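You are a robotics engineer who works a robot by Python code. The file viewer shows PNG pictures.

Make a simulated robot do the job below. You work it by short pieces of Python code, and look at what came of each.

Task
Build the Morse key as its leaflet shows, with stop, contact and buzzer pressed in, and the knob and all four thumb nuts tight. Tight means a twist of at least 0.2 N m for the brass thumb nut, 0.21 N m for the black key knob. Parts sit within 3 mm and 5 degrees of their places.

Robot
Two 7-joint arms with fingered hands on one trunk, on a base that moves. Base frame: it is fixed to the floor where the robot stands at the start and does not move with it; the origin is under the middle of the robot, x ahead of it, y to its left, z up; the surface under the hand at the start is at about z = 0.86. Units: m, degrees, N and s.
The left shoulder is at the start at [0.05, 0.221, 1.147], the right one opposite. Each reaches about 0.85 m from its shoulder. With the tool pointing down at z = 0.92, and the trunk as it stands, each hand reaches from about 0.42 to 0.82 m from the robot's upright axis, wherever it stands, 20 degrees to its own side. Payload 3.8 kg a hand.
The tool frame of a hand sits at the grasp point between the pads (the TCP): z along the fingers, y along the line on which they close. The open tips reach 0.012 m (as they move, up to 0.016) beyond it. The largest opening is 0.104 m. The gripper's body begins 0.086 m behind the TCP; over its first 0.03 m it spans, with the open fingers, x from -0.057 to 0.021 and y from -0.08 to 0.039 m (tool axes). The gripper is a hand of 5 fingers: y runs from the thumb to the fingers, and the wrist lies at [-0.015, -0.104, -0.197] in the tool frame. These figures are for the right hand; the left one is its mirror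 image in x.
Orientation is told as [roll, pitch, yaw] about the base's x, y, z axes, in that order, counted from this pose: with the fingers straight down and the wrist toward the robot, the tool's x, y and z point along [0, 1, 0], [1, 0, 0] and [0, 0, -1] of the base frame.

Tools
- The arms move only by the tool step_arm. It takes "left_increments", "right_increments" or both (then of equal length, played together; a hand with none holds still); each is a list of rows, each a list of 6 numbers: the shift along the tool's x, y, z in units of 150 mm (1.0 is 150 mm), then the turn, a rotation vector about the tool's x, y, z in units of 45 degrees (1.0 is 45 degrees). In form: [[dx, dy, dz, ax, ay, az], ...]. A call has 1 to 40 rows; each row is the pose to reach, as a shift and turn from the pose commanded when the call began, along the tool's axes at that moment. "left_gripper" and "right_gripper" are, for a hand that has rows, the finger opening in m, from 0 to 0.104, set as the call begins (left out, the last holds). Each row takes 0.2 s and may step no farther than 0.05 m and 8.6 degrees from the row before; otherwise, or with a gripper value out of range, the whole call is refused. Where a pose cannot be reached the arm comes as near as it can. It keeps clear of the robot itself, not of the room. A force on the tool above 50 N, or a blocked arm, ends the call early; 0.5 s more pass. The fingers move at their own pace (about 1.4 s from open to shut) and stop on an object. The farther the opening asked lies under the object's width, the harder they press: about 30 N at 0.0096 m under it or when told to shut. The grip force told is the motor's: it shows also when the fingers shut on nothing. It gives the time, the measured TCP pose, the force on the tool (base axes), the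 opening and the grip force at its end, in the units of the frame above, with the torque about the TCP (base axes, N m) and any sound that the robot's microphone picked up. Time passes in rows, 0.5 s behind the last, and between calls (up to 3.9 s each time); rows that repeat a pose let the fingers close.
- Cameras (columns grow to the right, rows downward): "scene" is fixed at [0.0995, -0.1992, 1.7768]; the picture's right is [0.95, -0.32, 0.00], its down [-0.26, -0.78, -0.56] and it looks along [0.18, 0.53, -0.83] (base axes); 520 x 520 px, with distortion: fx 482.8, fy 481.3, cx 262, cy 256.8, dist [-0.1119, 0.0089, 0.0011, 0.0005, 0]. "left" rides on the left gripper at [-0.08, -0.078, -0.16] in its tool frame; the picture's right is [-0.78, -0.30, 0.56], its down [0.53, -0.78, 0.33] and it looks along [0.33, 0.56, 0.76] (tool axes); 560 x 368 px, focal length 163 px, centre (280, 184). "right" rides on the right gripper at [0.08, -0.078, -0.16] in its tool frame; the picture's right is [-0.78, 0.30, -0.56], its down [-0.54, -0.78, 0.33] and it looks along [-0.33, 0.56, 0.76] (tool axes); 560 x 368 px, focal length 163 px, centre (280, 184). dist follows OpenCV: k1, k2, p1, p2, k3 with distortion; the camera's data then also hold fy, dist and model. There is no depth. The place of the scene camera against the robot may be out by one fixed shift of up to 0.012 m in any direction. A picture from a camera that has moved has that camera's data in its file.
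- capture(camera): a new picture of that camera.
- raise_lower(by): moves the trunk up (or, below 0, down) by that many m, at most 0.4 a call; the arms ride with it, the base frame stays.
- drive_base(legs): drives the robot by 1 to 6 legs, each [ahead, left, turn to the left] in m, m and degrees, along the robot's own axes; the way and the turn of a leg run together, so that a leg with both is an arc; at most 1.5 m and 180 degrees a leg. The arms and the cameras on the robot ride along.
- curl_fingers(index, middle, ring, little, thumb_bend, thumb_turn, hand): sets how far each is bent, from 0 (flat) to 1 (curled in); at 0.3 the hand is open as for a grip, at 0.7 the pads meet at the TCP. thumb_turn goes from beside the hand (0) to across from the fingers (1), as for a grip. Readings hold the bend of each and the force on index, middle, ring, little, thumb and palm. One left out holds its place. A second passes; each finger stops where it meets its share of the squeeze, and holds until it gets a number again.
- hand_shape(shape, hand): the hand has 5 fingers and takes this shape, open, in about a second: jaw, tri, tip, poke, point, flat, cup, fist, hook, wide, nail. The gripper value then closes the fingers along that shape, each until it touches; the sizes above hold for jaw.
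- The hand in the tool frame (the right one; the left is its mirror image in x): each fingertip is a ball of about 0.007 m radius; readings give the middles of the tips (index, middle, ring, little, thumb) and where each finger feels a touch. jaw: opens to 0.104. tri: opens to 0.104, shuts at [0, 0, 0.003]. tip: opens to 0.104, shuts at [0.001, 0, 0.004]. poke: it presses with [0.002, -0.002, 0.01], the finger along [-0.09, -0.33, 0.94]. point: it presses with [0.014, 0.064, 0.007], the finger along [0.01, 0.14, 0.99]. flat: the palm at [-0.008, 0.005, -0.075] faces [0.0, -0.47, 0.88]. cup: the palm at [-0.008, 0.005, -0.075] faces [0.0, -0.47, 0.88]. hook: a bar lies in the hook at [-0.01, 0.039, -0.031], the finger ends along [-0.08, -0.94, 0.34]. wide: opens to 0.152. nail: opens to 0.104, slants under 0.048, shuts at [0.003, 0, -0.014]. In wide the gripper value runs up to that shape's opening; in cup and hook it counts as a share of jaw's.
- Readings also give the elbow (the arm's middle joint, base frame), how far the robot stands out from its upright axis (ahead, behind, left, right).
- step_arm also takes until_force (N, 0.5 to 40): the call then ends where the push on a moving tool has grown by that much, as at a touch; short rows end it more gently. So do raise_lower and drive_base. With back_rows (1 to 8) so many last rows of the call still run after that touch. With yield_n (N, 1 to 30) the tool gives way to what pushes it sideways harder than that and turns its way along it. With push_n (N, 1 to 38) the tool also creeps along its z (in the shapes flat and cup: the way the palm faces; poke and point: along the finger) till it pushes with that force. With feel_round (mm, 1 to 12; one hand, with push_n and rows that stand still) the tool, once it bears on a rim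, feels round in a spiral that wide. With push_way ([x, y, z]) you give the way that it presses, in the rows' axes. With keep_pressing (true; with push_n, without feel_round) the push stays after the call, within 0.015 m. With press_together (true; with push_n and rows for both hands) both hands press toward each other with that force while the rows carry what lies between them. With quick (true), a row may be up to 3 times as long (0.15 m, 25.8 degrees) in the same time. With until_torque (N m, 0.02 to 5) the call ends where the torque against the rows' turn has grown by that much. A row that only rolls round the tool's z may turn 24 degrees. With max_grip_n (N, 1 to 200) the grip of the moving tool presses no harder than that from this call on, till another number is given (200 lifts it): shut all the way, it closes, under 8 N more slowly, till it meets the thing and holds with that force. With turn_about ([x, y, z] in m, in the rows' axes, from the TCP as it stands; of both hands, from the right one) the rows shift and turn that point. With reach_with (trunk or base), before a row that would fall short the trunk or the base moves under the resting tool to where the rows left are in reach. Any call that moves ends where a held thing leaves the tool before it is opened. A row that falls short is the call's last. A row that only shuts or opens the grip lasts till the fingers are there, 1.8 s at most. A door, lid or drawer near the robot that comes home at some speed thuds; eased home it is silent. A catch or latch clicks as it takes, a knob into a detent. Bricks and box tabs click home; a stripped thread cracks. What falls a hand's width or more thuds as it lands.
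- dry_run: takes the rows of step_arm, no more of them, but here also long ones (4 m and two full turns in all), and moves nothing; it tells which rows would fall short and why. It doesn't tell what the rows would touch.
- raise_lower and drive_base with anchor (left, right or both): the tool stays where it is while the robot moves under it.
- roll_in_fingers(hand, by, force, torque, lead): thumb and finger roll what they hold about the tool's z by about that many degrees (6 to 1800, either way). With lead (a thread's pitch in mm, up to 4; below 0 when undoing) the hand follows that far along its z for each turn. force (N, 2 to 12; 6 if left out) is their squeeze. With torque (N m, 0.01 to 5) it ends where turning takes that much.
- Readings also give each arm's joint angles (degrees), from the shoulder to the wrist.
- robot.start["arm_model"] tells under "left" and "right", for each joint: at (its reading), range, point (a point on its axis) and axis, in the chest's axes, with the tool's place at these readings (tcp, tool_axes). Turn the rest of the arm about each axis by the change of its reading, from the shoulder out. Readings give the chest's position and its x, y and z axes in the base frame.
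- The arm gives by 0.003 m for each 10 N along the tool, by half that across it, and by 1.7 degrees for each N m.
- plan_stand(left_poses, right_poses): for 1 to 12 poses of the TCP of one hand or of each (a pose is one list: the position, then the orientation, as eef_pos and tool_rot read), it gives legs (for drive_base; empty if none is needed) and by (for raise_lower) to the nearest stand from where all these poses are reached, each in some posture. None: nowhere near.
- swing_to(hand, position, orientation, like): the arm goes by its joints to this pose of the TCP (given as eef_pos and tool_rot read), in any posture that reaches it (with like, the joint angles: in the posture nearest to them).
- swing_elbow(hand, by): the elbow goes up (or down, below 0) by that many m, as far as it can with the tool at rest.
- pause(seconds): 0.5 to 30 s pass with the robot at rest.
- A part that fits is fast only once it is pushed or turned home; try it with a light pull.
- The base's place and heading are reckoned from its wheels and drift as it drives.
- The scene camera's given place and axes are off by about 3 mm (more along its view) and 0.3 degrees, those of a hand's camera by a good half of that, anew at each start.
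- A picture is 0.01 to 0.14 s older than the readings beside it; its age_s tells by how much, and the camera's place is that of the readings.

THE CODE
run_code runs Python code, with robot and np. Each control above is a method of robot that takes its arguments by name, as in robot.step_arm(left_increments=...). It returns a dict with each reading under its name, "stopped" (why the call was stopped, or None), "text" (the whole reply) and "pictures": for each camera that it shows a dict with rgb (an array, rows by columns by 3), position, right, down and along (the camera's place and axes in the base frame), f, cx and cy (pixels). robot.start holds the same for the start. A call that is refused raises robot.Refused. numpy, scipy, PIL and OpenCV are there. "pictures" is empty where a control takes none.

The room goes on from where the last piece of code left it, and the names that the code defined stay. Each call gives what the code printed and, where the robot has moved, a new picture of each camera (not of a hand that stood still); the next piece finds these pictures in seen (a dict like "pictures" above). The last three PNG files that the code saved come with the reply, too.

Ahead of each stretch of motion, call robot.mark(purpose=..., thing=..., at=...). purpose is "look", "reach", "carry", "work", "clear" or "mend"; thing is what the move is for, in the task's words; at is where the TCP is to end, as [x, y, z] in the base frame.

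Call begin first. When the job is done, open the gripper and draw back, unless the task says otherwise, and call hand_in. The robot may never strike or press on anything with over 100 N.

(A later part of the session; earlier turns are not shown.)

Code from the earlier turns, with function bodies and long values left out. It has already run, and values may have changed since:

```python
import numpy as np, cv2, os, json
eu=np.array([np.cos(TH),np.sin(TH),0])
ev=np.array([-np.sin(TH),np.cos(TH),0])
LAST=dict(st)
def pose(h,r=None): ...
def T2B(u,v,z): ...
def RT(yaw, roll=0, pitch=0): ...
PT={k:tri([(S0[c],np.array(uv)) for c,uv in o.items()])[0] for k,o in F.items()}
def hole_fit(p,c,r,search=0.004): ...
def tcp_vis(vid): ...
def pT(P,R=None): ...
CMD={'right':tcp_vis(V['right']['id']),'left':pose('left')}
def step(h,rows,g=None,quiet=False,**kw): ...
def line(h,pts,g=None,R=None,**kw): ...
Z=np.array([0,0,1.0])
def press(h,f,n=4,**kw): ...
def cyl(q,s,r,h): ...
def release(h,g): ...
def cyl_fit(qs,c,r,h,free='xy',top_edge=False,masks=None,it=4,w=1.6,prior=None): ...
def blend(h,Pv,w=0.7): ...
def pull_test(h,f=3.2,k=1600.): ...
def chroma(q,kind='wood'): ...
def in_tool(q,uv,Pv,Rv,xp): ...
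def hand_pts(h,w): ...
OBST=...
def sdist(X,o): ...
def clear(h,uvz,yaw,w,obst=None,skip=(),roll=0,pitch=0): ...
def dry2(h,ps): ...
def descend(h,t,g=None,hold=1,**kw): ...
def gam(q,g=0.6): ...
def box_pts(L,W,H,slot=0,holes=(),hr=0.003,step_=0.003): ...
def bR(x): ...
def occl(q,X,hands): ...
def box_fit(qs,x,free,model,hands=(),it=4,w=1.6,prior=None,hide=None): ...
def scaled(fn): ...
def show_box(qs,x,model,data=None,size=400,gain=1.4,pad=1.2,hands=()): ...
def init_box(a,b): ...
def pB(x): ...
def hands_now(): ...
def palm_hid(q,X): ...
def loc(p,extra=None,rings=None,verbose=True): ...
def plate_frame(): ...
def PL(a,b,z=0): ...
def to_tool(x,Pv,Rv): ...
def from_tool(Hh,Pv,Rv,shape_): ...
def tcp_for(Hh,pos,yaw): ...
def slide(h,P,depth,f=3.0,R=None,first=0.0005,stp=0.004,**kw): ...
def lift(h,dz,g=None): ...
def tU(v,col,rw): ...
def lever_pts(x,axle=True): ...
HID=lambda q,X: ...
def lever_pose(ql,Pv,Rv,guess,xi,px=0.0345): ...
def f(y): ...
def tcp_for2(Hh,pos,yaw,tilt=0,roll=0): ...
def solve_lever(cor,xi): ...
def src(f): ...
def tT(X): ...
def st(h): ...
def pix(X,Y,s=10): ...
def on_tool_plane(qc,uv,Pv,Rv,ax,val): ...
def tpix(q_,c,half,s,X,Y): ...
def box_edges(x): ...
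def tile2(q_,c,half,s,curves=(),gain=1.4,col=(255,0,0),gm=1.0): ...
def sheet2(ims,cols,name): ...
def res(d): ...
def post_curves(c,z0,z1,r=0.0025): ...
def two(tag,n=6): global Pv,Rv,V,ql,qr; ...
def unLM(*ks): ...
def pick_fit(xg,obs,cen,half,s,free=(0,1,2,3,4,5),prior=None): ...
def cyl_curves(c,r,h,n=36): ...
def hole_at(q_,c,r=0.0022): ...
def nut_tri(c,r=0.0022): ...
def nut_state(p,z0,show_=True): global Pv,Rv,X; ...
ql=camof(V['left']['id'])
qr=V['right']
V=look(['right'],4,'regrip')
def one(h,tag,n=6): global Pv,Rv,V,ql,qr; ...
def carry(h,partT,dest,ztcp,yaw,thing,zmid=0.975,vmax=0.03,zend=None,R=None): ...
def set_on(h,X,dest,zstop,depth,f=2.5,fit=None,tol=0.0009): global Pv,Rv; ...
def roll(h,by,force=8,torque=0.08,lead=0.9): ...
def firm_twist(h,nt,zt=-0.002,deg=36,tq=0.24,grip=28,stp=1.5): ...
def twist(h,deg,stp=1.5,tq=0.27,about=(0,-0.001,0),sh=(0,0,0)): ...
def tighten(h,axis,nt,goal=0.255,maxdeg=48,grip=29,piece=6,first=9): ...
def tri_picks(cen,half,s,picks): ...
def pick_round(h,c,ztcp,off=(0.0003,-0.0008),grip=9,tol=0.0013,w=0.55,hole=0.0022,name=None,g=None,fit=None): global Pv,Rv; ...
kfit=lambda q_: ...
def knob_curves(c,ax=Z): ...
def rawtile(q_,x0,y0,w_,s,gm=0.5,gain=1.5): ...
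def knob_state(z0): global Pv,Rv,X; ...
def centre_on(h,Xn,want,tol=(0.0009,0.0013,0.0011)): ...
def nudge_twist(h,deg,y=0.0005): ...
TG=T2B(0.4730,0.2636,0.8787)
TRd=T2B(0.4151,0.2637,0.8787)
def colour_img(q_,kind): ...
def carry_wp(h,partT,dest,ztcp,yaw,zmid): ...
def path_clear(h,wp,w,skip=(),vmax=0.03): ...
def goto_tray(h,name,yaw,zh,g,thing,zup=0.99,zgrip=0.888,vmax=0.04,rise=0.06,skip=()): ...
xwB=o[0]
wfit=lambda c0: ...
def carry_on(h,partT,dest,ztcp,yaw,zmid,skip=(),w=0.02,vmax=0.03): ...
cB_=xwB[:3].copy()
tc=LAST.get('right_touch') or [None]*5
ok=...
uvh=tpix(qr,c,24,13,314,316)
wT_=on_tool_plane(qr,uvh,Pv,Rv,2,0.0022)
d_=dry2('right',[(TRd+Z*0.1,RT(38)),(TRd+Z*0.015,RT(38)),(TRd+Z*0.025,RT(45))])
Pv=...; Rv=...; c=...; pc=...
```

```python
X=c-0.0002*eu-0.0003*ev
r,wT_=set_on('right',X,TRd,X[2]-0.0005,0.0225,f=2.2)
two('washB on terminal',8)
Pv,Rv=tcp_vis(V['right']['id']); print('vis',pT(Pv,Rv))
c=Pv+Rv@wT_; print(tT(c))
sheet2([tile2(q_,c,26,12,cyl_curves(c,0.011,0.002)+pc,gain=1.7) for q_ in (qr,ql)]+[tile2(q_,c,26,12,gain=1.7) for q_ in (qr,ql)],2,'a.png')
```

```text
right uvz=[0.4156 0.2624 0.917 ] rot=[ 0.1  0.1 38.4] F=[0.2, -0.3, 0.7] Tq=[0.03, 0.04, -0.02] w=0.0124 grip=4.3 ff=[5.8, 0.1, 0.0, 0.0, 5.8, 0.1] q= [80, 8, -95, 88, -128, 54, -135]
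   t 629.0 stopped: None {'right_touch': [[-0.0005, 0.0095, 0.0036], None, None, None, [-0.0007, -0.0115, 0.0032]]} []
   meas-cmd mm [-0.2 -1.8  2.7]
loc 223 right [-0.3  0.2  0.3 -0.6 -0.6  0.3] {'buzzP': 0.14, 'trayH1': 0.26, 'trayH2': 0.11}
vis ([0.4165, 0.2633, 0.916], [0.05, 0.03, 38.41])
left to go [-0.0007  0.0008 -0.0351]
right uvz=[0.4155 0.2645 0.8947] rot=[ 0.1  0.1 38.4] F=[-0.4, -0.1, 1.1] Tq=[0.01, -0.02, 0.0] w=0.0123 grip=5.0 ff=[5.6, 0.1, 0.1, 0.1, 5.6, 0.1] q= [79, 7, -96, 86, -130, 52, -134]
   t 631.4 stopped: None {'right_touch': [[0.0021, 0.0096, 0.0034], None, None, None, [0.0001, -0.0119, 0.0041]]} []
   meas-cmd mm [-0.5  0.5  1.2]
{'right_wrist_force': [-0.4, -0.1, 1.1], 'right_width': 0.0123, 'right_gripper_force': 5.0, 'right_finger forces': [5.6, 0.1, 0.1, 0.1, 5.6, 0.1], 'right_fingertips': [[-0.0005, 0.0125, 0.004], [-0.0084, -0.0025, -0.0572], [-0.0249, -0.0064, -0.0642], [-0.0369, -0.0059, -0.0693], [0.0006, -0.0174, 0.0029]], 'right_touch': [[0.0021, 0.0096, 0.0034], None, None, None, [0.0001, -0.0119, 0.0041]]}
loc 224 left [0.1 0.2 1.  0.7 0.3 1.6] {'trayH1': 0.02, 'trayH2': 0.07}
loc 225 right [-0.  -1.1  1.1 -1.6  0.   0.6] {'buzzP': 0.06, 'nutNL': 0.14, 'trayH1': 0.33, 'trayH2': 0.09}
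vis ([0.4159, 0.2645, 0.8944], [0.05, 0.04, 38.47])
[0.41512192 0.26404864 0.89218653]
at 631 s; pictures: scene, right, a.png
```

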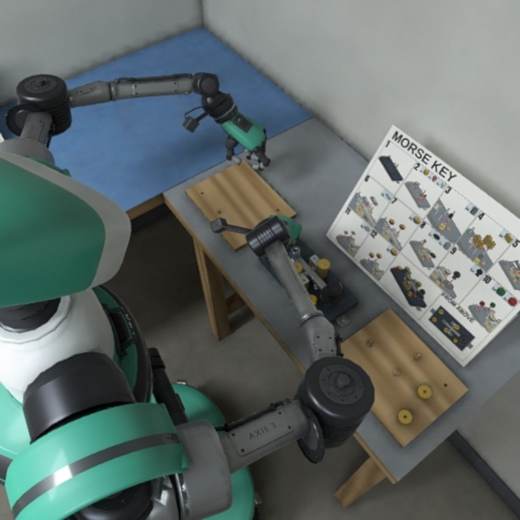

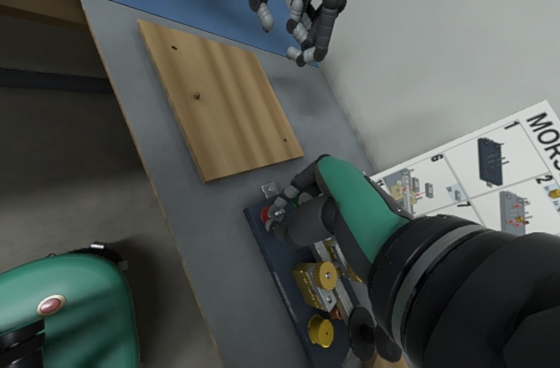

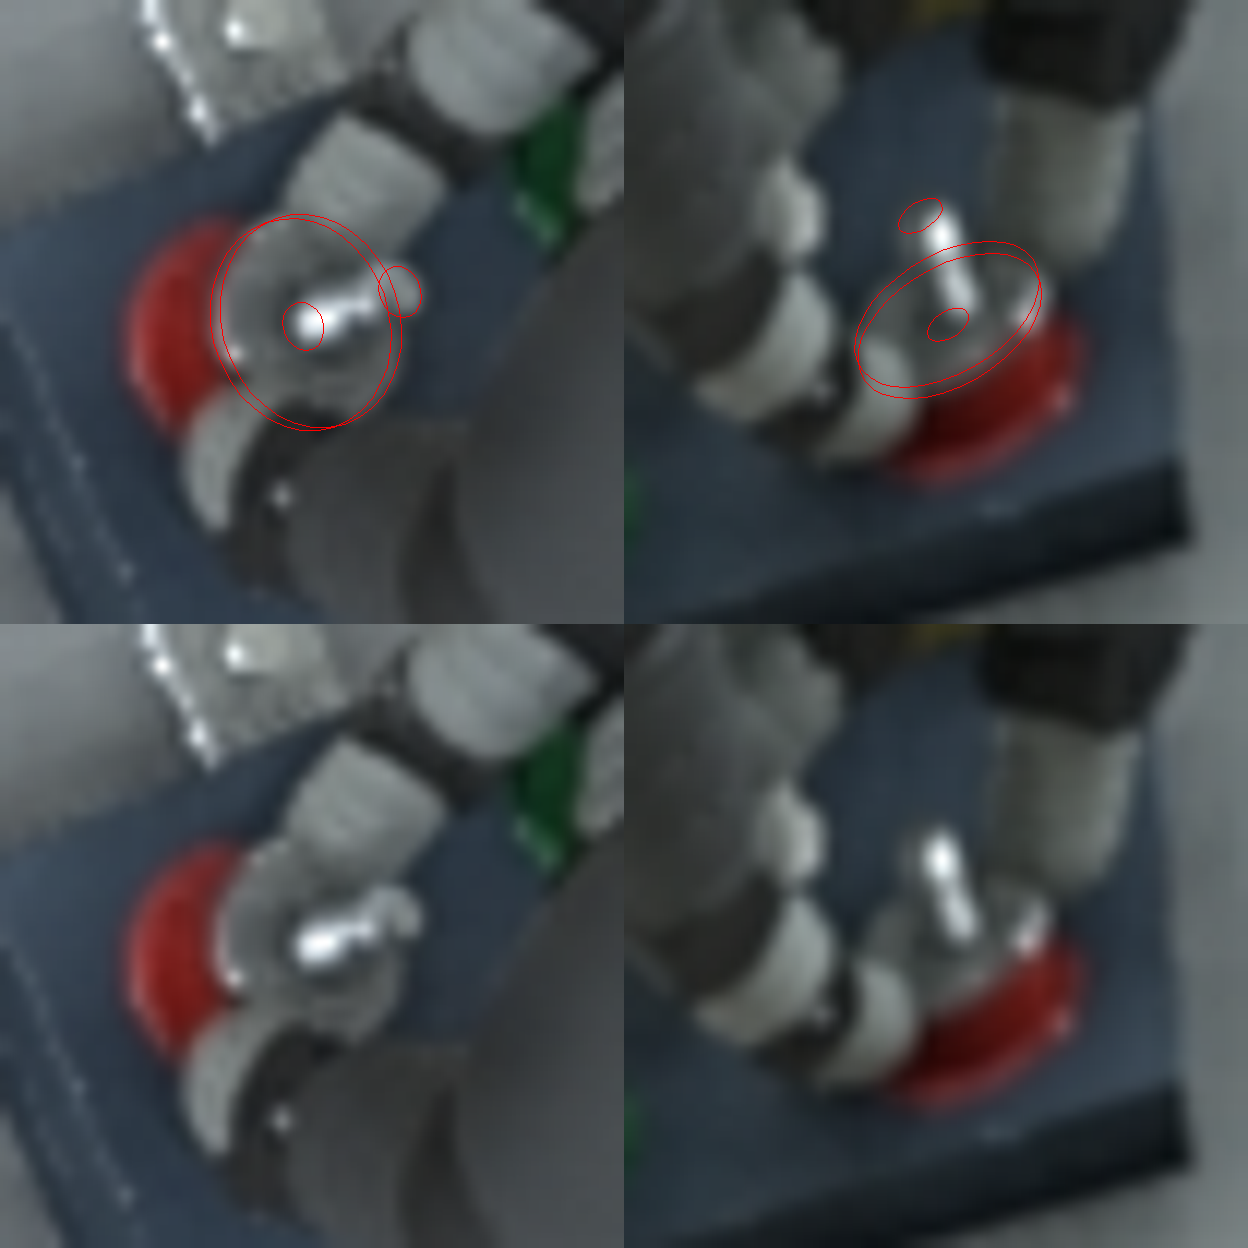

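```python
OBST['green']=('c',0.473,0.2636,0.011,0.8787,0.892); OBST['red']=('c',0.4151,0.2637,0.011,0.8787,0.892)
robot.mark(purpose='clear',thing='second washer',at=list(CMD['right'][0]+Z*0.05))
release('right',0.036)
CMD['right']=pose('right')
cN=tT(PT['nutC'])
print(dry2('right',[(CMD['right'][0]+Z*0.09,CMD['right'][1]),(T2B(cN[0],cN[1],0.92),RT(10)),(T2B(cN[0],cN[1],0.887),RT(10)),(TG+Z*0.1,RT(14)),(TG+Z*0.024,RT(14)),(TG+Z*0.024,RT(-15))]))
r=goto_tray('right','nutC',10,0.911,None,'third brass thumb nut',skip=('red',),rise=0.065)
two('over nutC',8)
Pv,Rv=tcp_vis(V['right']['id']); print('vis',pT(Pv,Rv))
hf=hole_fit(qr,PT['nutC'],0.0022); print(tT(hf[1]),cN)
sheet2([tile2(qr,PT['nutC'],24,13,cyl_curves(hf[1],0.013,0.010),gain=1.6),tile2(ql,PL(0,0.09,0.02),39,8,cyl_curves(TRd+Z*0.0133,0.011,0.002),gain=1.6)],2,'a.png')
```

```text
right uvz=[0.4156 0.2645 0.8942] rot=[ 0.1  0.1 38.4] F=[-0.4, 0.5, -0.2] Tq=[-0.01, 0.03, 0.02] w=0.0387 grip=0.1 ff=[0.1, 0.0, 0.0, 0.0, 0.1, 0.0] q= [79, 7, -96, 86, -130, 52, -134]
   t 633.1 stopped: None {'left_mean force': [0.18, -0.09, 0.08], 'right_mean force': [0.01, -0.14, 0.42]} []
   meas-cmd mm [-0.4  0.5  0.7]
['every row is in reach']
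[((11.6, 'tR', 'thumb'), [0.416, 0.264, 0.902]), ((15.7, 'tR', 'thumb'), [0.416, 0.264, 0.924]), ((37.5, 'knob', 'index'), [0.433, 0.096, 0.994])]
right uvz=[ 0.457  -0.1638  0.9112] rot=[ 0.   0.3 10. ] F=[0.7, -0.6, 0.5] Tq=[0.02, 0.01, 0.01] w=0.0382 grip=0.0 ff=[0.0, 0.1, 0.0, 0.0, 0.1, 0.1] q= [78, 62, -90, 99, -117, 44, -151]
   t 636.8 stopped: None {} []
   meas-cmd mm [-1.8 -0.2  0.2]
loc 226 left [ 0.2  0.   1.4 -0.3 -0.   0.9] {'nutFR': 0.16, 'nutNL': 0.03, 'trayH1': 0.1, 'trayH2': 0.03}
loc 227 right [ 0.6 -0.5  1.  -0.8 -1.   0.9] {'nutD': 0.08}
vis ([0.4571, -0.1628, 0.911], [-0.06, 0.22, 10.03])
[ 0.45864001 -0.16350982  0.88840235] [ 0.45887238 -0.16356047  0.88840235]
at 637 s; pictures: scene, right, a.png
```

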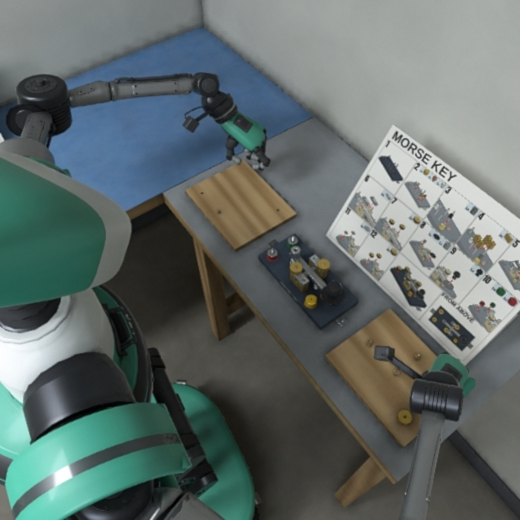

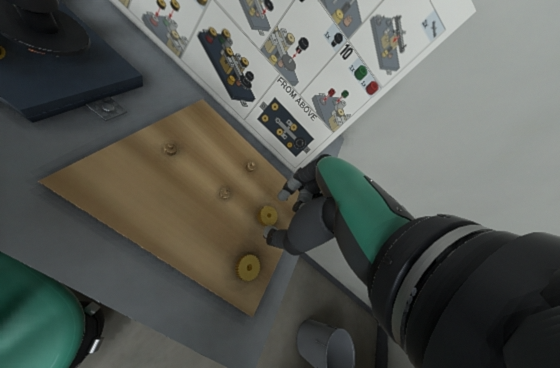

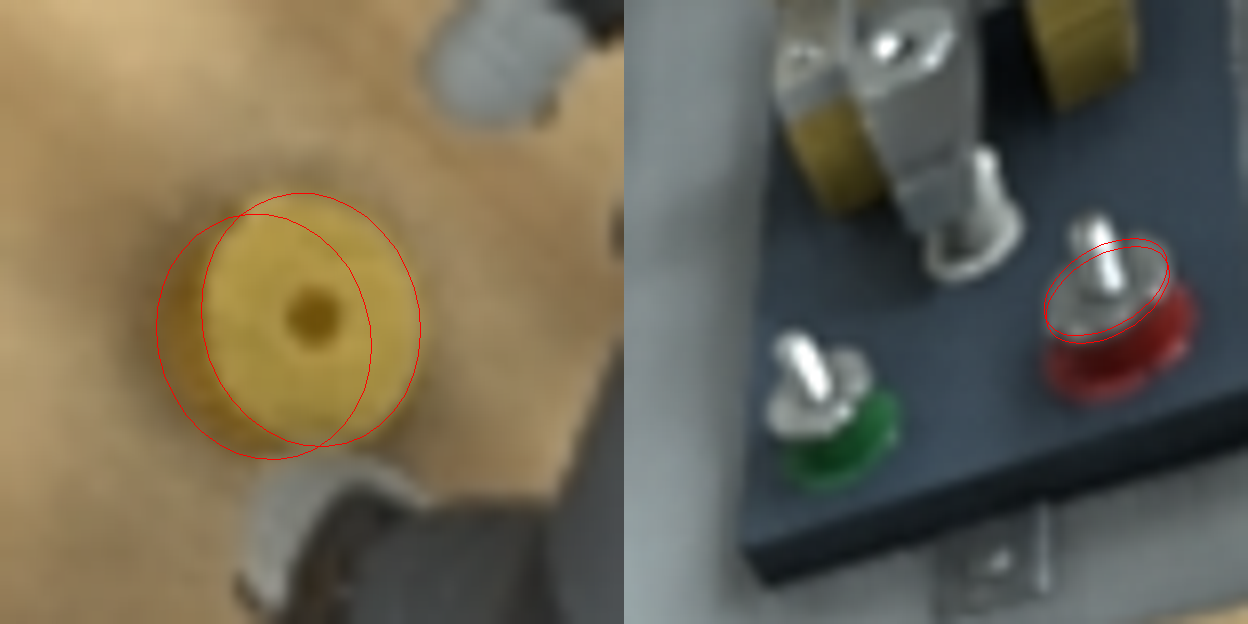

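```python
nutT,cc=pick_round('right',hf[1].copy(),0.8874,off=(0.0003,-0.0003),name='nutC',w=0.6,tol=0.0012)
tc=LAST.get('right_touch') or [None]*5
ok=tc[0] is not None and tc[4] is not None and abs(nutT[0]-0.0003)<0.002 and nutT[2]<0.001; print(ok)
if ok:
    robot.mark(purpose='carry',thing='third brass thumb nut',at=list(TG+Z*0.031))
    r=carry_on('right',nutT,TG,0.9275,13,0.995,skip=('tG',))
    two('nutC over terminal',8)
    Pv,Rv=tcp_vis(V['right']['id']); print('vis',pT(Pv,Rv))
    c=Pv+Rv@nutT; X=nut_tri(c); print(tT(c),Rv.T@(X-Pv),tT(TG))
    o=cyl_fit([qr,ql],X,0.013,0.0100,free='xyzab',top_edge=True,w=1.2); print(tT(o[0][:3]), np.degrees(o[0][5:7]))
    pc=post_curves(TG,0.892,0.9076)
    sheet2([tile2(q_,X-Z*0.01,30,10,cyl_curves(X,0.013,0.010)+pc,gain=1.7) for q_ in (qr,ql)]+[tile2(q_,X-Z*0.01,30,10,gain=1.7) for q_ in (qr,ql)],2,'a.png')
```

```text
right uvz=[ 0.4583 -0.1651  0.8894] rot=[-0.1  0.1 10.1] F=[0.0, -0.2, -0.3] Tq=[-0.01, 0.0, -0.03] w=0.0382 grip=0.0 ff=[0.0, 0.0, 0.0, 0.1, 0.0, 0.0] q= [76, 61, -91, 97, -119, 41, -150]
   t 637.9 stopped: None {} []
   meas-cmd mm [-0.7 -1.3  2. ]
loc 228 right [-0.1 -0.  -0.6  0.2 -0.1  0.3] {'nutD': 0.04}
vis ([0.4579, -0.1647, 0.889], [-0.12, 0.11, 10.09])
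in tool [0.001  0.0016 0.0006]
right uvz=[ 0.4582 -0.1638  0.8879] rot=[-0.1  0.3 10. ] F=[0.0, 0.1, 1.2] Tq=[-0.02, 0.01, -0.02] w=0.0382 grip=0.1 ff=[0.0, 0.1, 0.0, 0.1, 0.1, 0.1] q= [77, 60, -92, 96, -119, 40, -150]
   t 638.6 stopped: None {} []
   meas-cmd mm [-0.7  0.3  0.1]
right uvz=[ 0.4583 -0.164   0.8881] rot=[-0.1  0.3 10. ] F=[0.2, 0.3, 0.2] Tq=[0.02, 0.01, -0.01] w=0.0247 grip=9.2 ff=[4.6, 0.1, 0.0, 0.0, 4.9, 0.0] q= [77, 60, -92, 96, -119, 40, -150]
   t 639.9 stopped: None {'left_mean force': [0.04, -0.13, 0.03], 'right_mean force': [0.13, 0.03, 0.03], 'right_touch': [[0.001, 0.0125, 0.0032], None, None, None, [-0.0002, -0.0141, 0.0019]]} []
   meas-cmd mm [-0.6  0.   0.3]
{'right_wrist_force': [0.2, 0.3, 0.2], 'right_width': 0.0247, 'right_gripper_force': 9.2, 'right_finger forces': [4.6, 0.1, 0.0, 0.0, 4.9, 0.0], 'right_fingertips': [[0.0, 0.0174, 0.0029], [-0.0086, -0.0041, -0.0489], [-0.0247, -0.007, -0.0578], [-0.0364, -0.0081, -0.0626], [-0.0001, -0.0205, 0.0031]], 'right_touch': [[0.001, 0.0125, 0.0032], None, None, None, [-0.0002, -0.0141, 0.0019]]}
loc 229 right [ 0.2 -0.3 -1.  -2.  -1.2 -0.1] {'nutD': 0.04}
vis ([0.4589, -0.1636, 0.8876], [-0.12, 0.17, 10.03])
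in tool [ 0.     -0.0004 -0.0008]
True
[((20.3, 'weight', 'thumb'), [0.473, 0.264, 0.928]), ((21.9, 'weight', 'thumb'), [0.473, 0.264, 0.933]), ((28.5, 'weight', 'thumb'), [0.473, 0.263, 0.951])]
right uvz=[0.4743 0.2615 0.9283] rot=[ 0.  -0.3 12.9] F=[0.1, 0.3, 1.0] Tq=[0.01, 0.0, 0.0] w=0.0204 grip=4.1 ff=[3.3, 0.0, 0.1, 0.1, 3.4, 0.0] q= [83, -2, -95, 74, -133, 64, -114]
   t 644.9 stopped: None {'right_touch': [[0.0011, 0.0129, 0.0045], None, None, None, [0.0015, -0.0131, 0.0031]]} []
   meas-cmd mm [ 1.  -2.2  0.8]
{'right_wrist_force': [0.1, 0.3, 1.0], 'right_width': 0.0204, 'right_gripper_force': 4.1, 'right_finger forces': [3.3, 0.0, 0.1, 0.1, 3.4, 0.0], 'right_fingertips': [[-0.0005, 0.0173, 0.004], [-0.0082, -0.0024, -0.057], [-0.0255, -0.0051, -0.0638], [-0.0359, -0.0068, -0.0692], [-0.0003, -0.0189, 0.0025]], 'right_touch': [[0.0011, 0.0129, 0.0045], None, None, None, [0.0015, -0.0131, 0.0031]]}
loc 230 left [ 0.1  0.2  1.2 -0.1 -0.1  0.8] {'nutNL': 0.19, 'trayH1': 0.11, 'trayH2': 0.02}
loc 231 right [-0.5  0.3  0.6  0.7 -0.7  0.7] {'buzzP': 0.06, 'nutNL': 0.41, 'trayH1': 0.05}
vis ([0.4756, 0.2623, 0.9276], [-0.06, -0.28, 12.93])
tri [0.4756 0.2635 0.928 ] res [-0.03  0.02] [-0.05 -0.01]
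[0.47527398 0.26228944 0.92841971] [ 0.00114596  0.00017446 -0.00035735] [0.473  0.2636 0.8787]
[0.4754661  0.26432088 0.92843217] [-2.62134677  0.72991461]
at 645 s; pictures: scene, right, a.png
```

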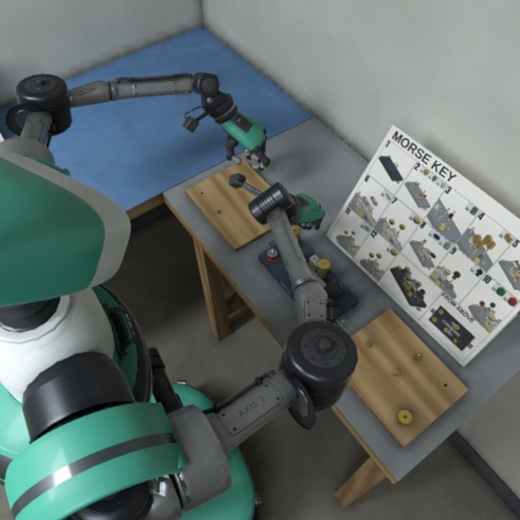

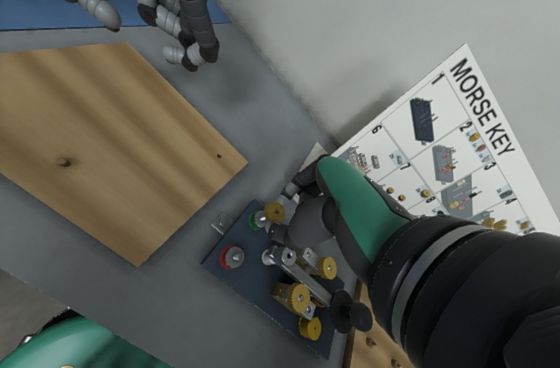

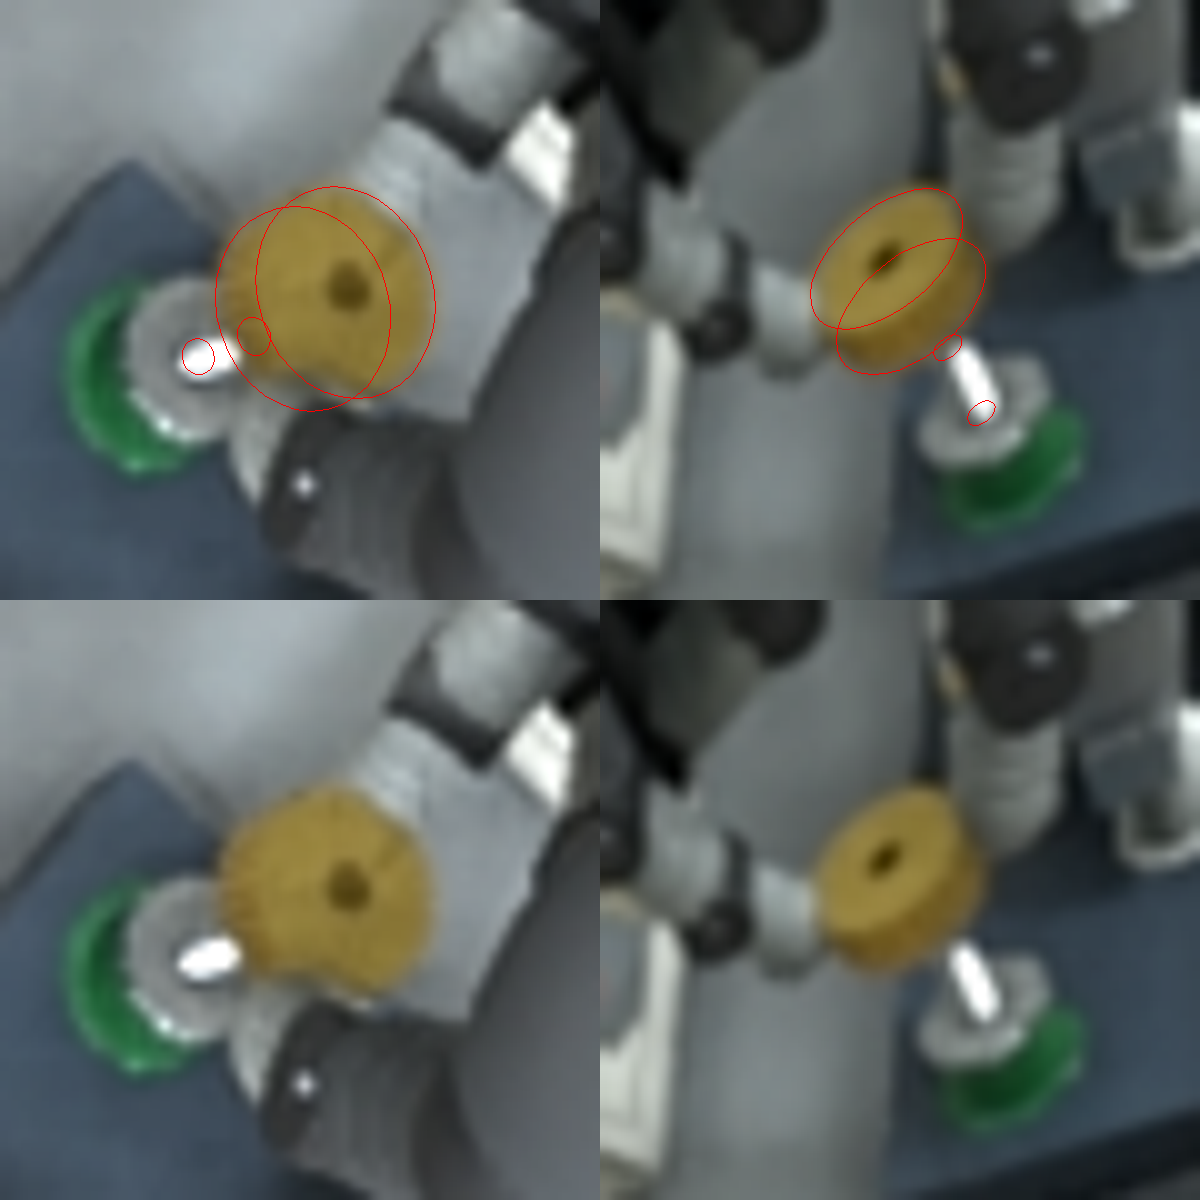

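```python
import inspect
print(X, Pv, TG, TRd)
print(st('right'))
```

```text
[0.37293357 0.39560224 0.92797319] [0.37336899 0.39452789 0.9276161 ] [0.37046577 0.3949292  0.8787    ] [0.31527626 0.37742096 0.8787    ]
{'right_wrist_force': [0.1, 0.3, 1.0], 'right_width': 0.0204, 'right_gripper_force': 4.1, 'right_finger forces': [3.3, 0.0, 0.1, 0.1, 3.4, 0.0], 'right_fingertips': [[-0.0005, 0.0173, 0.004], [-0.0082, -0.0024, -0.057], [-0.0255, -0.0051, -0.0638], [-0.0359, -0.0068, -0.0692], [-0.0003, -0.0189, 0.0025]], 'right_touch': [[0.0011, 0.0129, 0.0045], None, None, None, [0.0015, -0.0131, 0.0031]]}
at 645 s; pictures: none, as the robot has not moved
```

```python
robot.mark(purpose='carry',thing='brass thumb nut for the green terminal',at=[float(TG[0]),float(TG[1]),0.909])
r=step('right',[[0]*6],g=0.0,max_grip_n=9); print(st('right'))
nut_state(X,X[2])
```

```text
right uvz=[0.4744 0.2617 0.9285] rot=[ 0.  -0.3 12.9] F=[-1.2, 0.3, 0.2] Tq=[0.0, -0.01, 0.03] w=0.0204 grip=4.1 ff=[3.3, 0.0, 0.1, 0.0, 3.3, 0.1] q= [83, -2, -95, 74, -133, 64, -114]
   t 645.2 stopped: None {'left_mean force': [-0.22, 0.28, 0.15], 'right_mean force': [0.43, 0.05, -0.02], 'right_touch': [[0.0007, 0.0137, 0.004], None, None, None, [0.0014, -0.0135, 0.0029]]} []
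   meas-cmd mm [ 1. -2.  1.]
{'right_wrist_force': [-1.2, 0.3, 0.2], 'right_width': 0.0204, 'right_gripper_force': 4.1, 'right_finger forces': [3.3, 0.0, 0.1, 0.0, 3.3, 0.1], 'right_fingertips': [[-0.0005, 0.0173, 0.004], [-0.0079, -0.0029, -0.0562], [-0.0251, -0.0044, -0.0633], [-0.0356, -0.007, -0.0693], [-0.0003, -0.0189, 0.0025]], 'right_touch': [[0.0007, 0.0137, 0.004], None, None, None, [0.0014, -0.0135, 0.0029]]}
loc 232 left [0.1 0.3 0.8 0.6 0.2 1.6] {'trayH1': 0.0, 'trayH2': 0.05}
loc 233 right [-0.5  0.2  0.6  0.8 -0.7  0.6] {'buzzP': 0.11, 'nutNL': 0.36, 'trayH1': 0.05}
vis ([0.4757, 0.2625, 0.9278], [-0.06, -0.29, 12.94])
nut top [0.4752 0.2647 0.9292] [-2.72048084  1.13387806] in tool [ 0.0022 -0.     -0.0014]
at 645 s; pictures: scene, a.png
```

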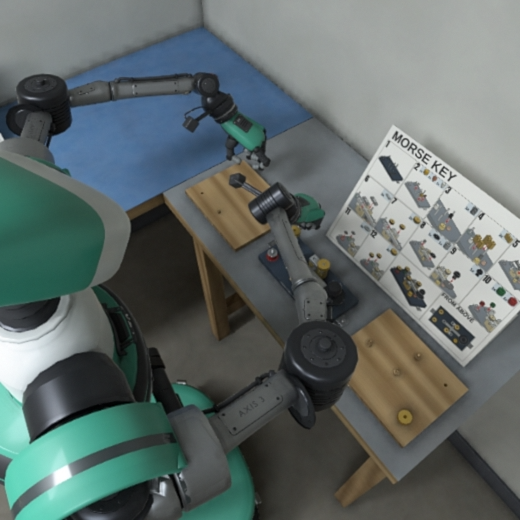

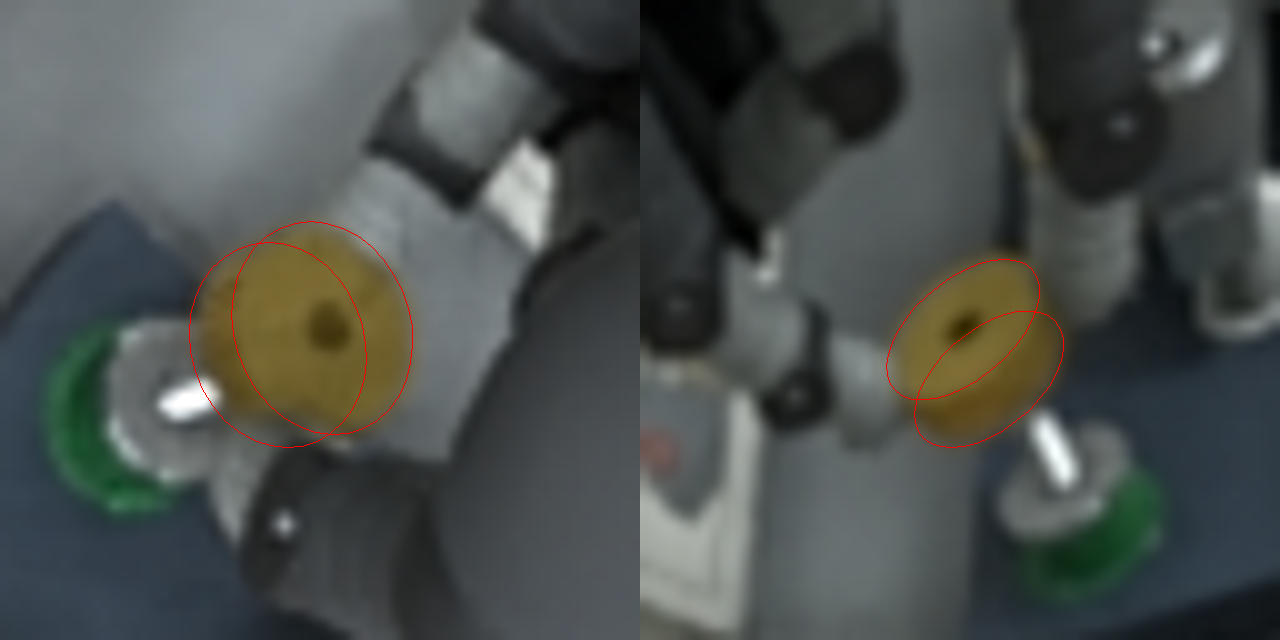

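```python
Xt=nut_tri(X); print(Xt)
print(LAST.keys())
```

```text
tri [0.4752 0.264  0.9288] res [-0.06  0.06] [-0.13 -0.01]
[0.37241451 0.39592603 0.92880421]
dict_keys(['stopped', 'text', 't', 'left_eef_pos', 'left_tool_rot', 'left_wrist_force', 'left_mean force', 'left_torque', 'left_width', 'left_gripper_force', 'left_shape', 'left_bend', 'left_finger forces', 'left_fingertips', 'left_joint angles', 'left_elbow', 'right_eef_pos', 'right_tool_rot', 'right_wrist_force', 'right_mean force', 'right_torque', 'right_width', 'right_gripper_force', 'right_shape', 'right_bend', 'right_finger forces', 'right_fingertips', 'right_touch', 'right_joint angles', 'right_elbow', "right joints allow a turn about the tool's z of", 'trunk travel left (down, up)', 'robot x, y, heading', 'stands out', 'chest position', 'chest axes'])
at 645 s; pictures: none, as the robot has not moved
```

```python
X=Xt.copy()
r,nutT=set_on('right',X,TG,X[2]-0.0025,0.019,f=2.5)
print(nutT)
nut_state(TG,0.9095)
Xt=nut_tri(X)
```

```text
right uvz=[0.4738 0.262  0.9259] rot=[-0.1 -0.3 12.8] F=[-0.3, 0.7, 0.4] Tq=[0.01, 0.0, -0.03] w=0.0204 grip=4.0 ff=[3.3, 0.0, 0.0, 0.0, 3.3, 0.1] q= [82, -2, -95, 74, -134, 64, -113]
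   t 646.1 stopped: None {'right_touch': [[0.0012, 0.0135, 0.0032], None, None, None, [0.0012, -0.0132, 0.0026]]} []
   meas-cmd mm [ 0.2 -0.2  0.6]
loc 234 right [-1.2  0.   0.9 -1.6 -1.   0.1] {'buzzP': 0.08, 'nutNL': 0.17, 'trayH1': 0.05}
vis ([0.4735, 0.2625, 0.9254], [-0.11, -0.4, 12.86])
left to go [ 0.     -0.0003 -0.0478]
right uvz=[0.4725 0.2627 0.9107] rot=[-0.1 -0.3 12.8] F=[-0.2, -2.2, 0.9] Tq=[0.0, -0.02, 0.03] w=0.0200 grip=5.6 ff=[5.0, 0.1, 0.1, 0.0, 5.1, 0.0] q= [80, -2, -95, 73, -136, 63, -113]
   t 648.2 stopped: stopped in row 8 (right hand): the force on the tool changed by as much as was asked; the commanded pose now lies on the row's line, as far along as the tool got {'right_touch': [[0.0004, 0.0119, 0.0041], None, None, None, [0.0011, -0.0124, 0.0025]]} []
   meas-cmd mm [-1.   0.2  0. ]
{'right_wrist_force': [-0.2, -2.2, 0.9], 'right_width': 0.02, 'right_gripper_force': 5.6, 'right_finger forces': [5.0, 0.1, 0.1, 0.0, 5.1, 0.0], 'right_fingertips': [[-0.0005, 0.0173, 0.004], [-0.0079, -0.0026, -0.0566], [-0.0248, -0.0056, -0.0636], [-0.0366, -0.0063, -0.0703], [-0.0008, -0.019, 0.0026]], 'right_touch': [[0.0004, 0.0119, 0.0041], None, None, None, [0.0011, -0.0124, 0.0025]]}
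[ 0.00150122 -0.00020852 -0.00103025]
loc 235 left [ 0.   0.3  1.  -0.   0.1  0.9] {'nutNL': 0.33, 'trayH1': 0.15, 'trayH2': 0.03}
loc 236 right [-0.3 -0.4  0.4 -0.3 -0.8  1.1] {'buzzP': 0.01, 'nutNL': 0.12, 'trayH1': 0.06}
vis ([0.4735, 0.2631, 0.9099], [-0.17, -0.32, 12.87])
nut top [0.4731 0.264  0.9112] [ 0.17689056 -0.49664712] in tool [ 0.001  -0.0001 -0.0013]
tri [0.4727 0.2639 0.9113] res [ 0.01 -0.01] [0.02 0.  ]
at 648 s; pictures: scene, right, a.png
```

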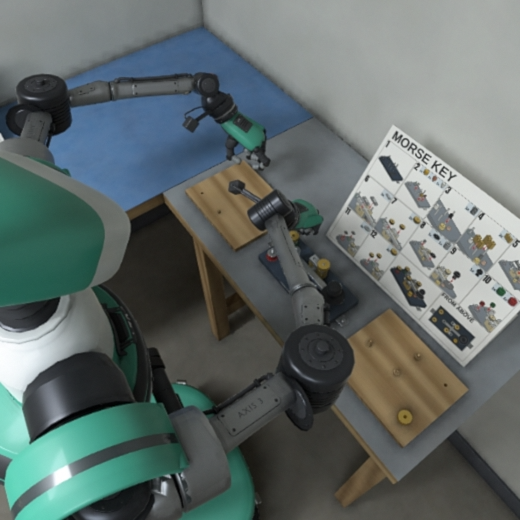

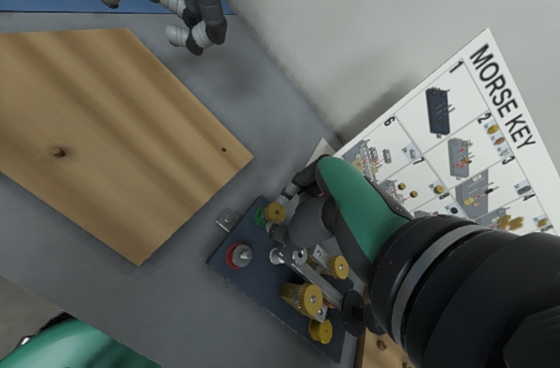

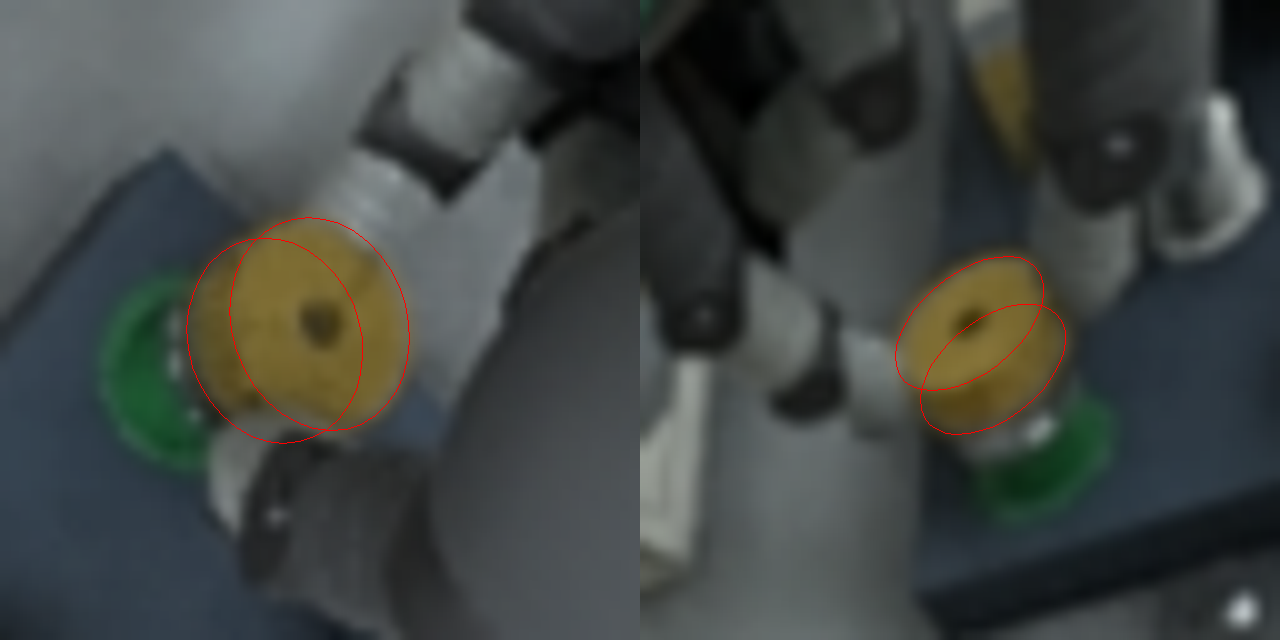

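```python
robot.mark(purpose='work',thing='brass thumb nut on the green terminal',at=[float(TG[0]),float(TG[1]),0.903])
r=press('right',2.0,n=4); print(st('right'))
nut_state(TG,0.9095)
Xt=nut_tri(X)
```

```text
right uvz=[0.4732 0.2632 0.9105] rot=[-0.1 -0.3 12.8] F=[1.6, -1.4, 1.5] Tq=[0.02, -0.03, -0.05] w=0.0220 grip=9.3 ff=[8.2, 0.0, 0.0, 0.1, 7.6, 0.1] q= [80, -2, -96, 73, -136, 63, -113]
   t 649.5 stopped: None {'left_mean force': [0.08, -0.1, 0.15], 'right_mean force': [1.02, -1.83, 1.32], 'right_touch': [[0.0012, 0.0131, 0.0043], None, None, None, [0.001, -0.0132, 0.0027]]} []
   meas-cmd mm [-0.3  0.7 -0.2]
{'right_wrist_force': [1.6, -1.4, 1.5], 'right_width': 0.022, 'right_gripper_force': 9.3, 'right_finger forces': [8.2, 0.0, 0.0, 0.1, 7.6, 0.1], 'right_fingertips': [[-0.0005, 0.0173, 0.004], [-0.0078, -0.0021, -0.058], [-0.0255, -0.0039, -0.0646], [-0.0366, -0.0063, -0.0703], [-0.0011, -0.0185, 0.003]], 'right_touch': [[0.0012, 0.0131, 0.0043], None, None, None, [0.001, -0.0132, 0.0027]]}
loc 237 left [ 0.6 -0.3  0.3  0.8  0.6  0.3] {'nutNL': 0.12, 'trayH1': 0.08, 'trayH2': 0.02}
loc 238 right [-0.7  0.   0.9 -1.5 -0.8  0.5] {'buzzP': 0.02, 'nutNL': 0.15, 'trayH1': 0.31}
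vis ([0.4731, 0.2631, 0.9093], [-0.13, -0.38, 12.85])
nut top [0.473  0.2643 0.9114] [0.90590831 0.11994495] in tool [ 0.0012  0.0001 -0.0022]
tri [0.4732 0.2634 0.9109] res [-0.07  0.06] [-0.13 -0.03]
at 650 s; pictures: scene, a.png
```

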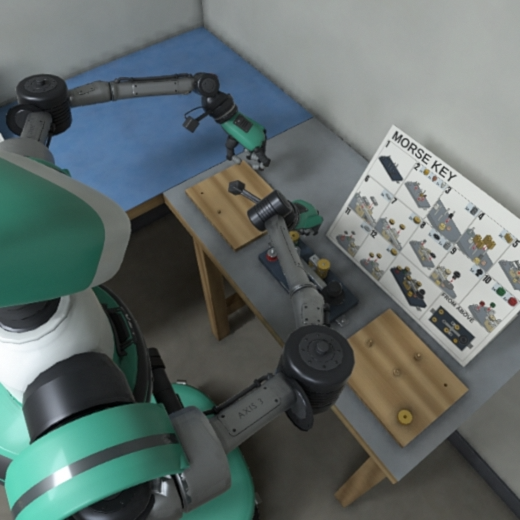

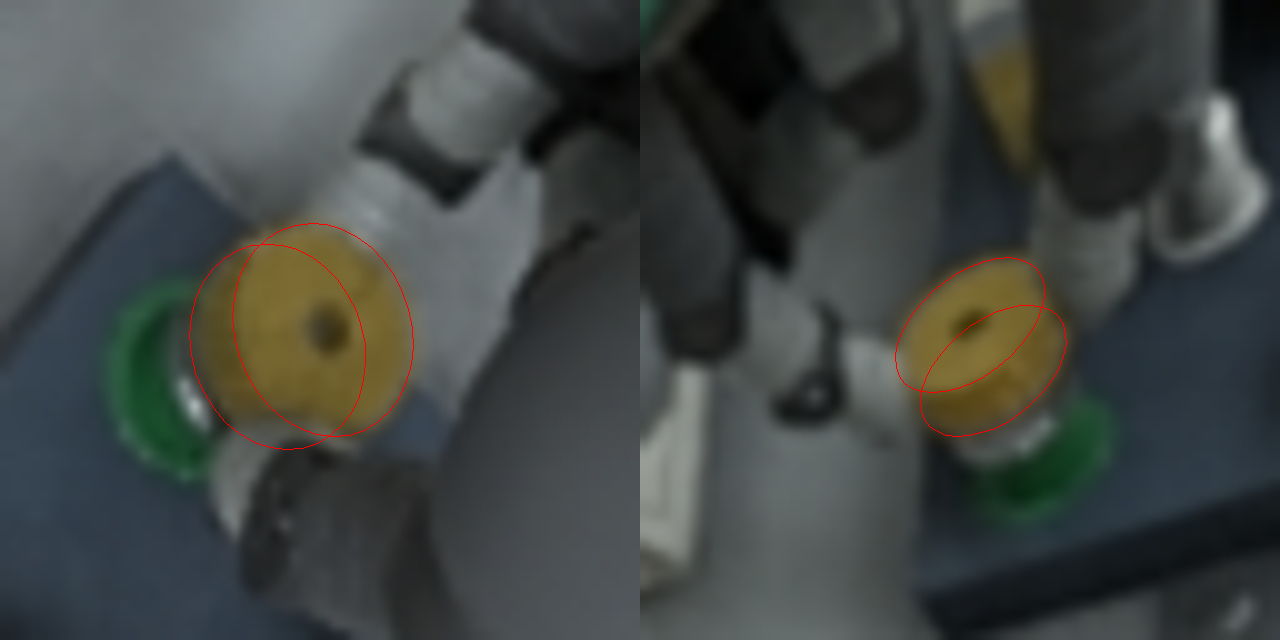

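```python
r=roll('right',1150,force=8,torque=0.07,lead=1.3); print(st('right'))
nut_state(TG,0.9065)
Xt=nut_tri(X)
```

```text
right uvz=[0.4734 0.2642 0.9067] rot=[-0.1 -0.3 12.9] F=[0.4, 0.1, -0.5] Tq=[0.0, -0.03, 0.01] w=0.0289 grip=0.2 ff=[0.0, 0.0, 0.0, 0.0, 0.0, 0.0] q= [80, -3, -96, 72, -136, 63, -113]
   t 701.1 stopped: the twist at the wrist rose to the torque asked for {'fingers rolled': 1071.0, 'strokes': 26} []
   elbow right [0.2295, -0.0656, 1.1549] meas-cmd [-0.1  1.7 -3.1]
{'stopped': 'the twist at the wrist rose to the torque asked for', 't': 701.1, 'fingers rolled': 1071.0, 'strokes': 26}
['fingers rolled: 1071.0', 'strokes: 26', 'stopped: the twist at the wrist rose to the torque asked for']
{'right_wrist_force': [0.4, 0.1, -0.5], 'right_width': 0.0289, 'right_gripper_force': 0.2, 'right_finger forces': [0.0, 0.0, 0.0, 0.0, 0.0, 0.0], 'right_fingertips': [[0.0004, 0.0206, 0.0037], [-0.0078, -0.0026, -0.0513], [-0.0248, -0.0067, -0.0581], [-0.0365, -0.007, -0.0657], [-0.0009, -0.0231, 0.0037]]}
loc 239 left [ 0.7 -0.3  0.2  1.4  0.8  1. ] {'trayH1': 0.01, 'trayH2': 0.05}
loc 240 right [-0.3 -0.4  0.5 -0.3 -0.3  0.4] {'buzzP': 0.03, 'nutNL': 0.27, 'trayH1': 0.26}
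vis ([0.4737, 0.2643, 0.9049], [-0.12, -0.33, 12.9])
nut top [0.4726 0.2644 0.9078] [-0.76073325  0.38036363] in tool [ 0.0002 -0.001  -0.0029]
tri [0.4699 0.2629 0.9102] res [-0.67  0.5 ] [-1.16 -0.27]
at 701 s; pictures: scene, right, a.png
```

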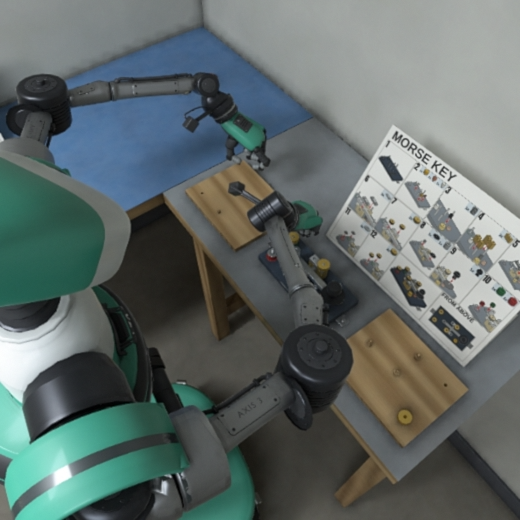

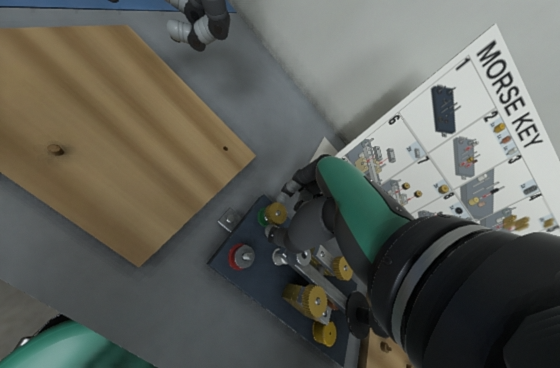

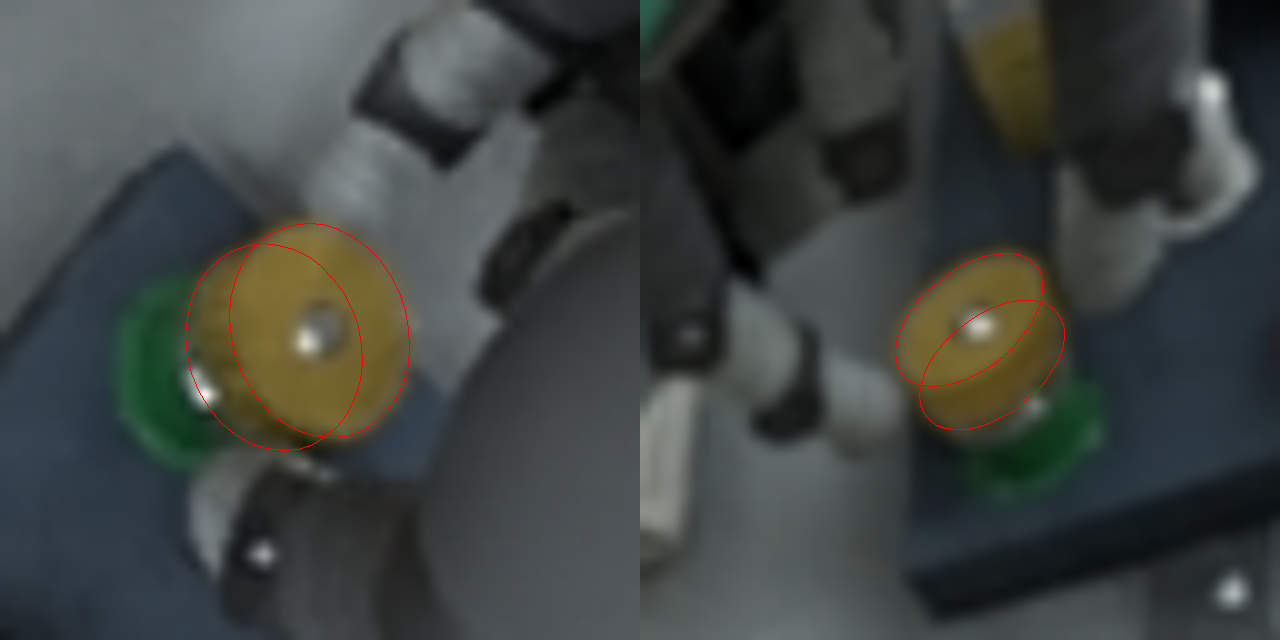

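```python
Xn=np.r_[TG[:2]*0.5+X[:2]*0.5,0.9073]
print(tT(Xn))
nt=centre_on('right',Xn,(0.0003,0.0008,-0.0032))
print(st('right'))
```

```text
[0.47282223 0.26397596 0.9073    ]
right uvz=[0.4718 0.2618 0.9035] rot=[-0.1 -0.3 12.9] F=[0.8, -0.3, 0.4] Tq=[-0.03, 0.03, -0.01] w=0.0303 grip=0.0 ff=[0.0, 0.1, 0.1, 0.0, 0.1, 0.0] q= [80, -2, -96, 73, -136, 63, -113]
   t 701.8 stopped: None {} []
   meas-cmd mm [-0.7 -1.9 -0.8]
loc 241 right [-0.5  0.   1.2 -0.8 -1.3 -0.1] {'buzzP': 0.03, 'nutNL': 0.39, 'trayH1': 0.02}
vis ([0.4728, 0.2629, 0.9031], [-0.12, -0.37, 12.9])
in tool [ 0.0011  0.0003 -0.0042]
{'right_wrist_force': [0.8, -0.3, 0.4], 'right_width': 0.0303, 'right_gripper_force': 0.0, 'right_finger forces': [0.0, 0.1, 0.1, 0.0, 0.1, 0.0], 'right_fingertips': [[-0.0001, 0.0215, 0.0043], [-0.0089, -0.0024, -0.0479], [-0.025, -0.0069, -0.0556], [-0.0367, -0.008, -0.0614], [-0.0009, -0.0231, 0.0037]]}
at 702 s; pictures: scene
```

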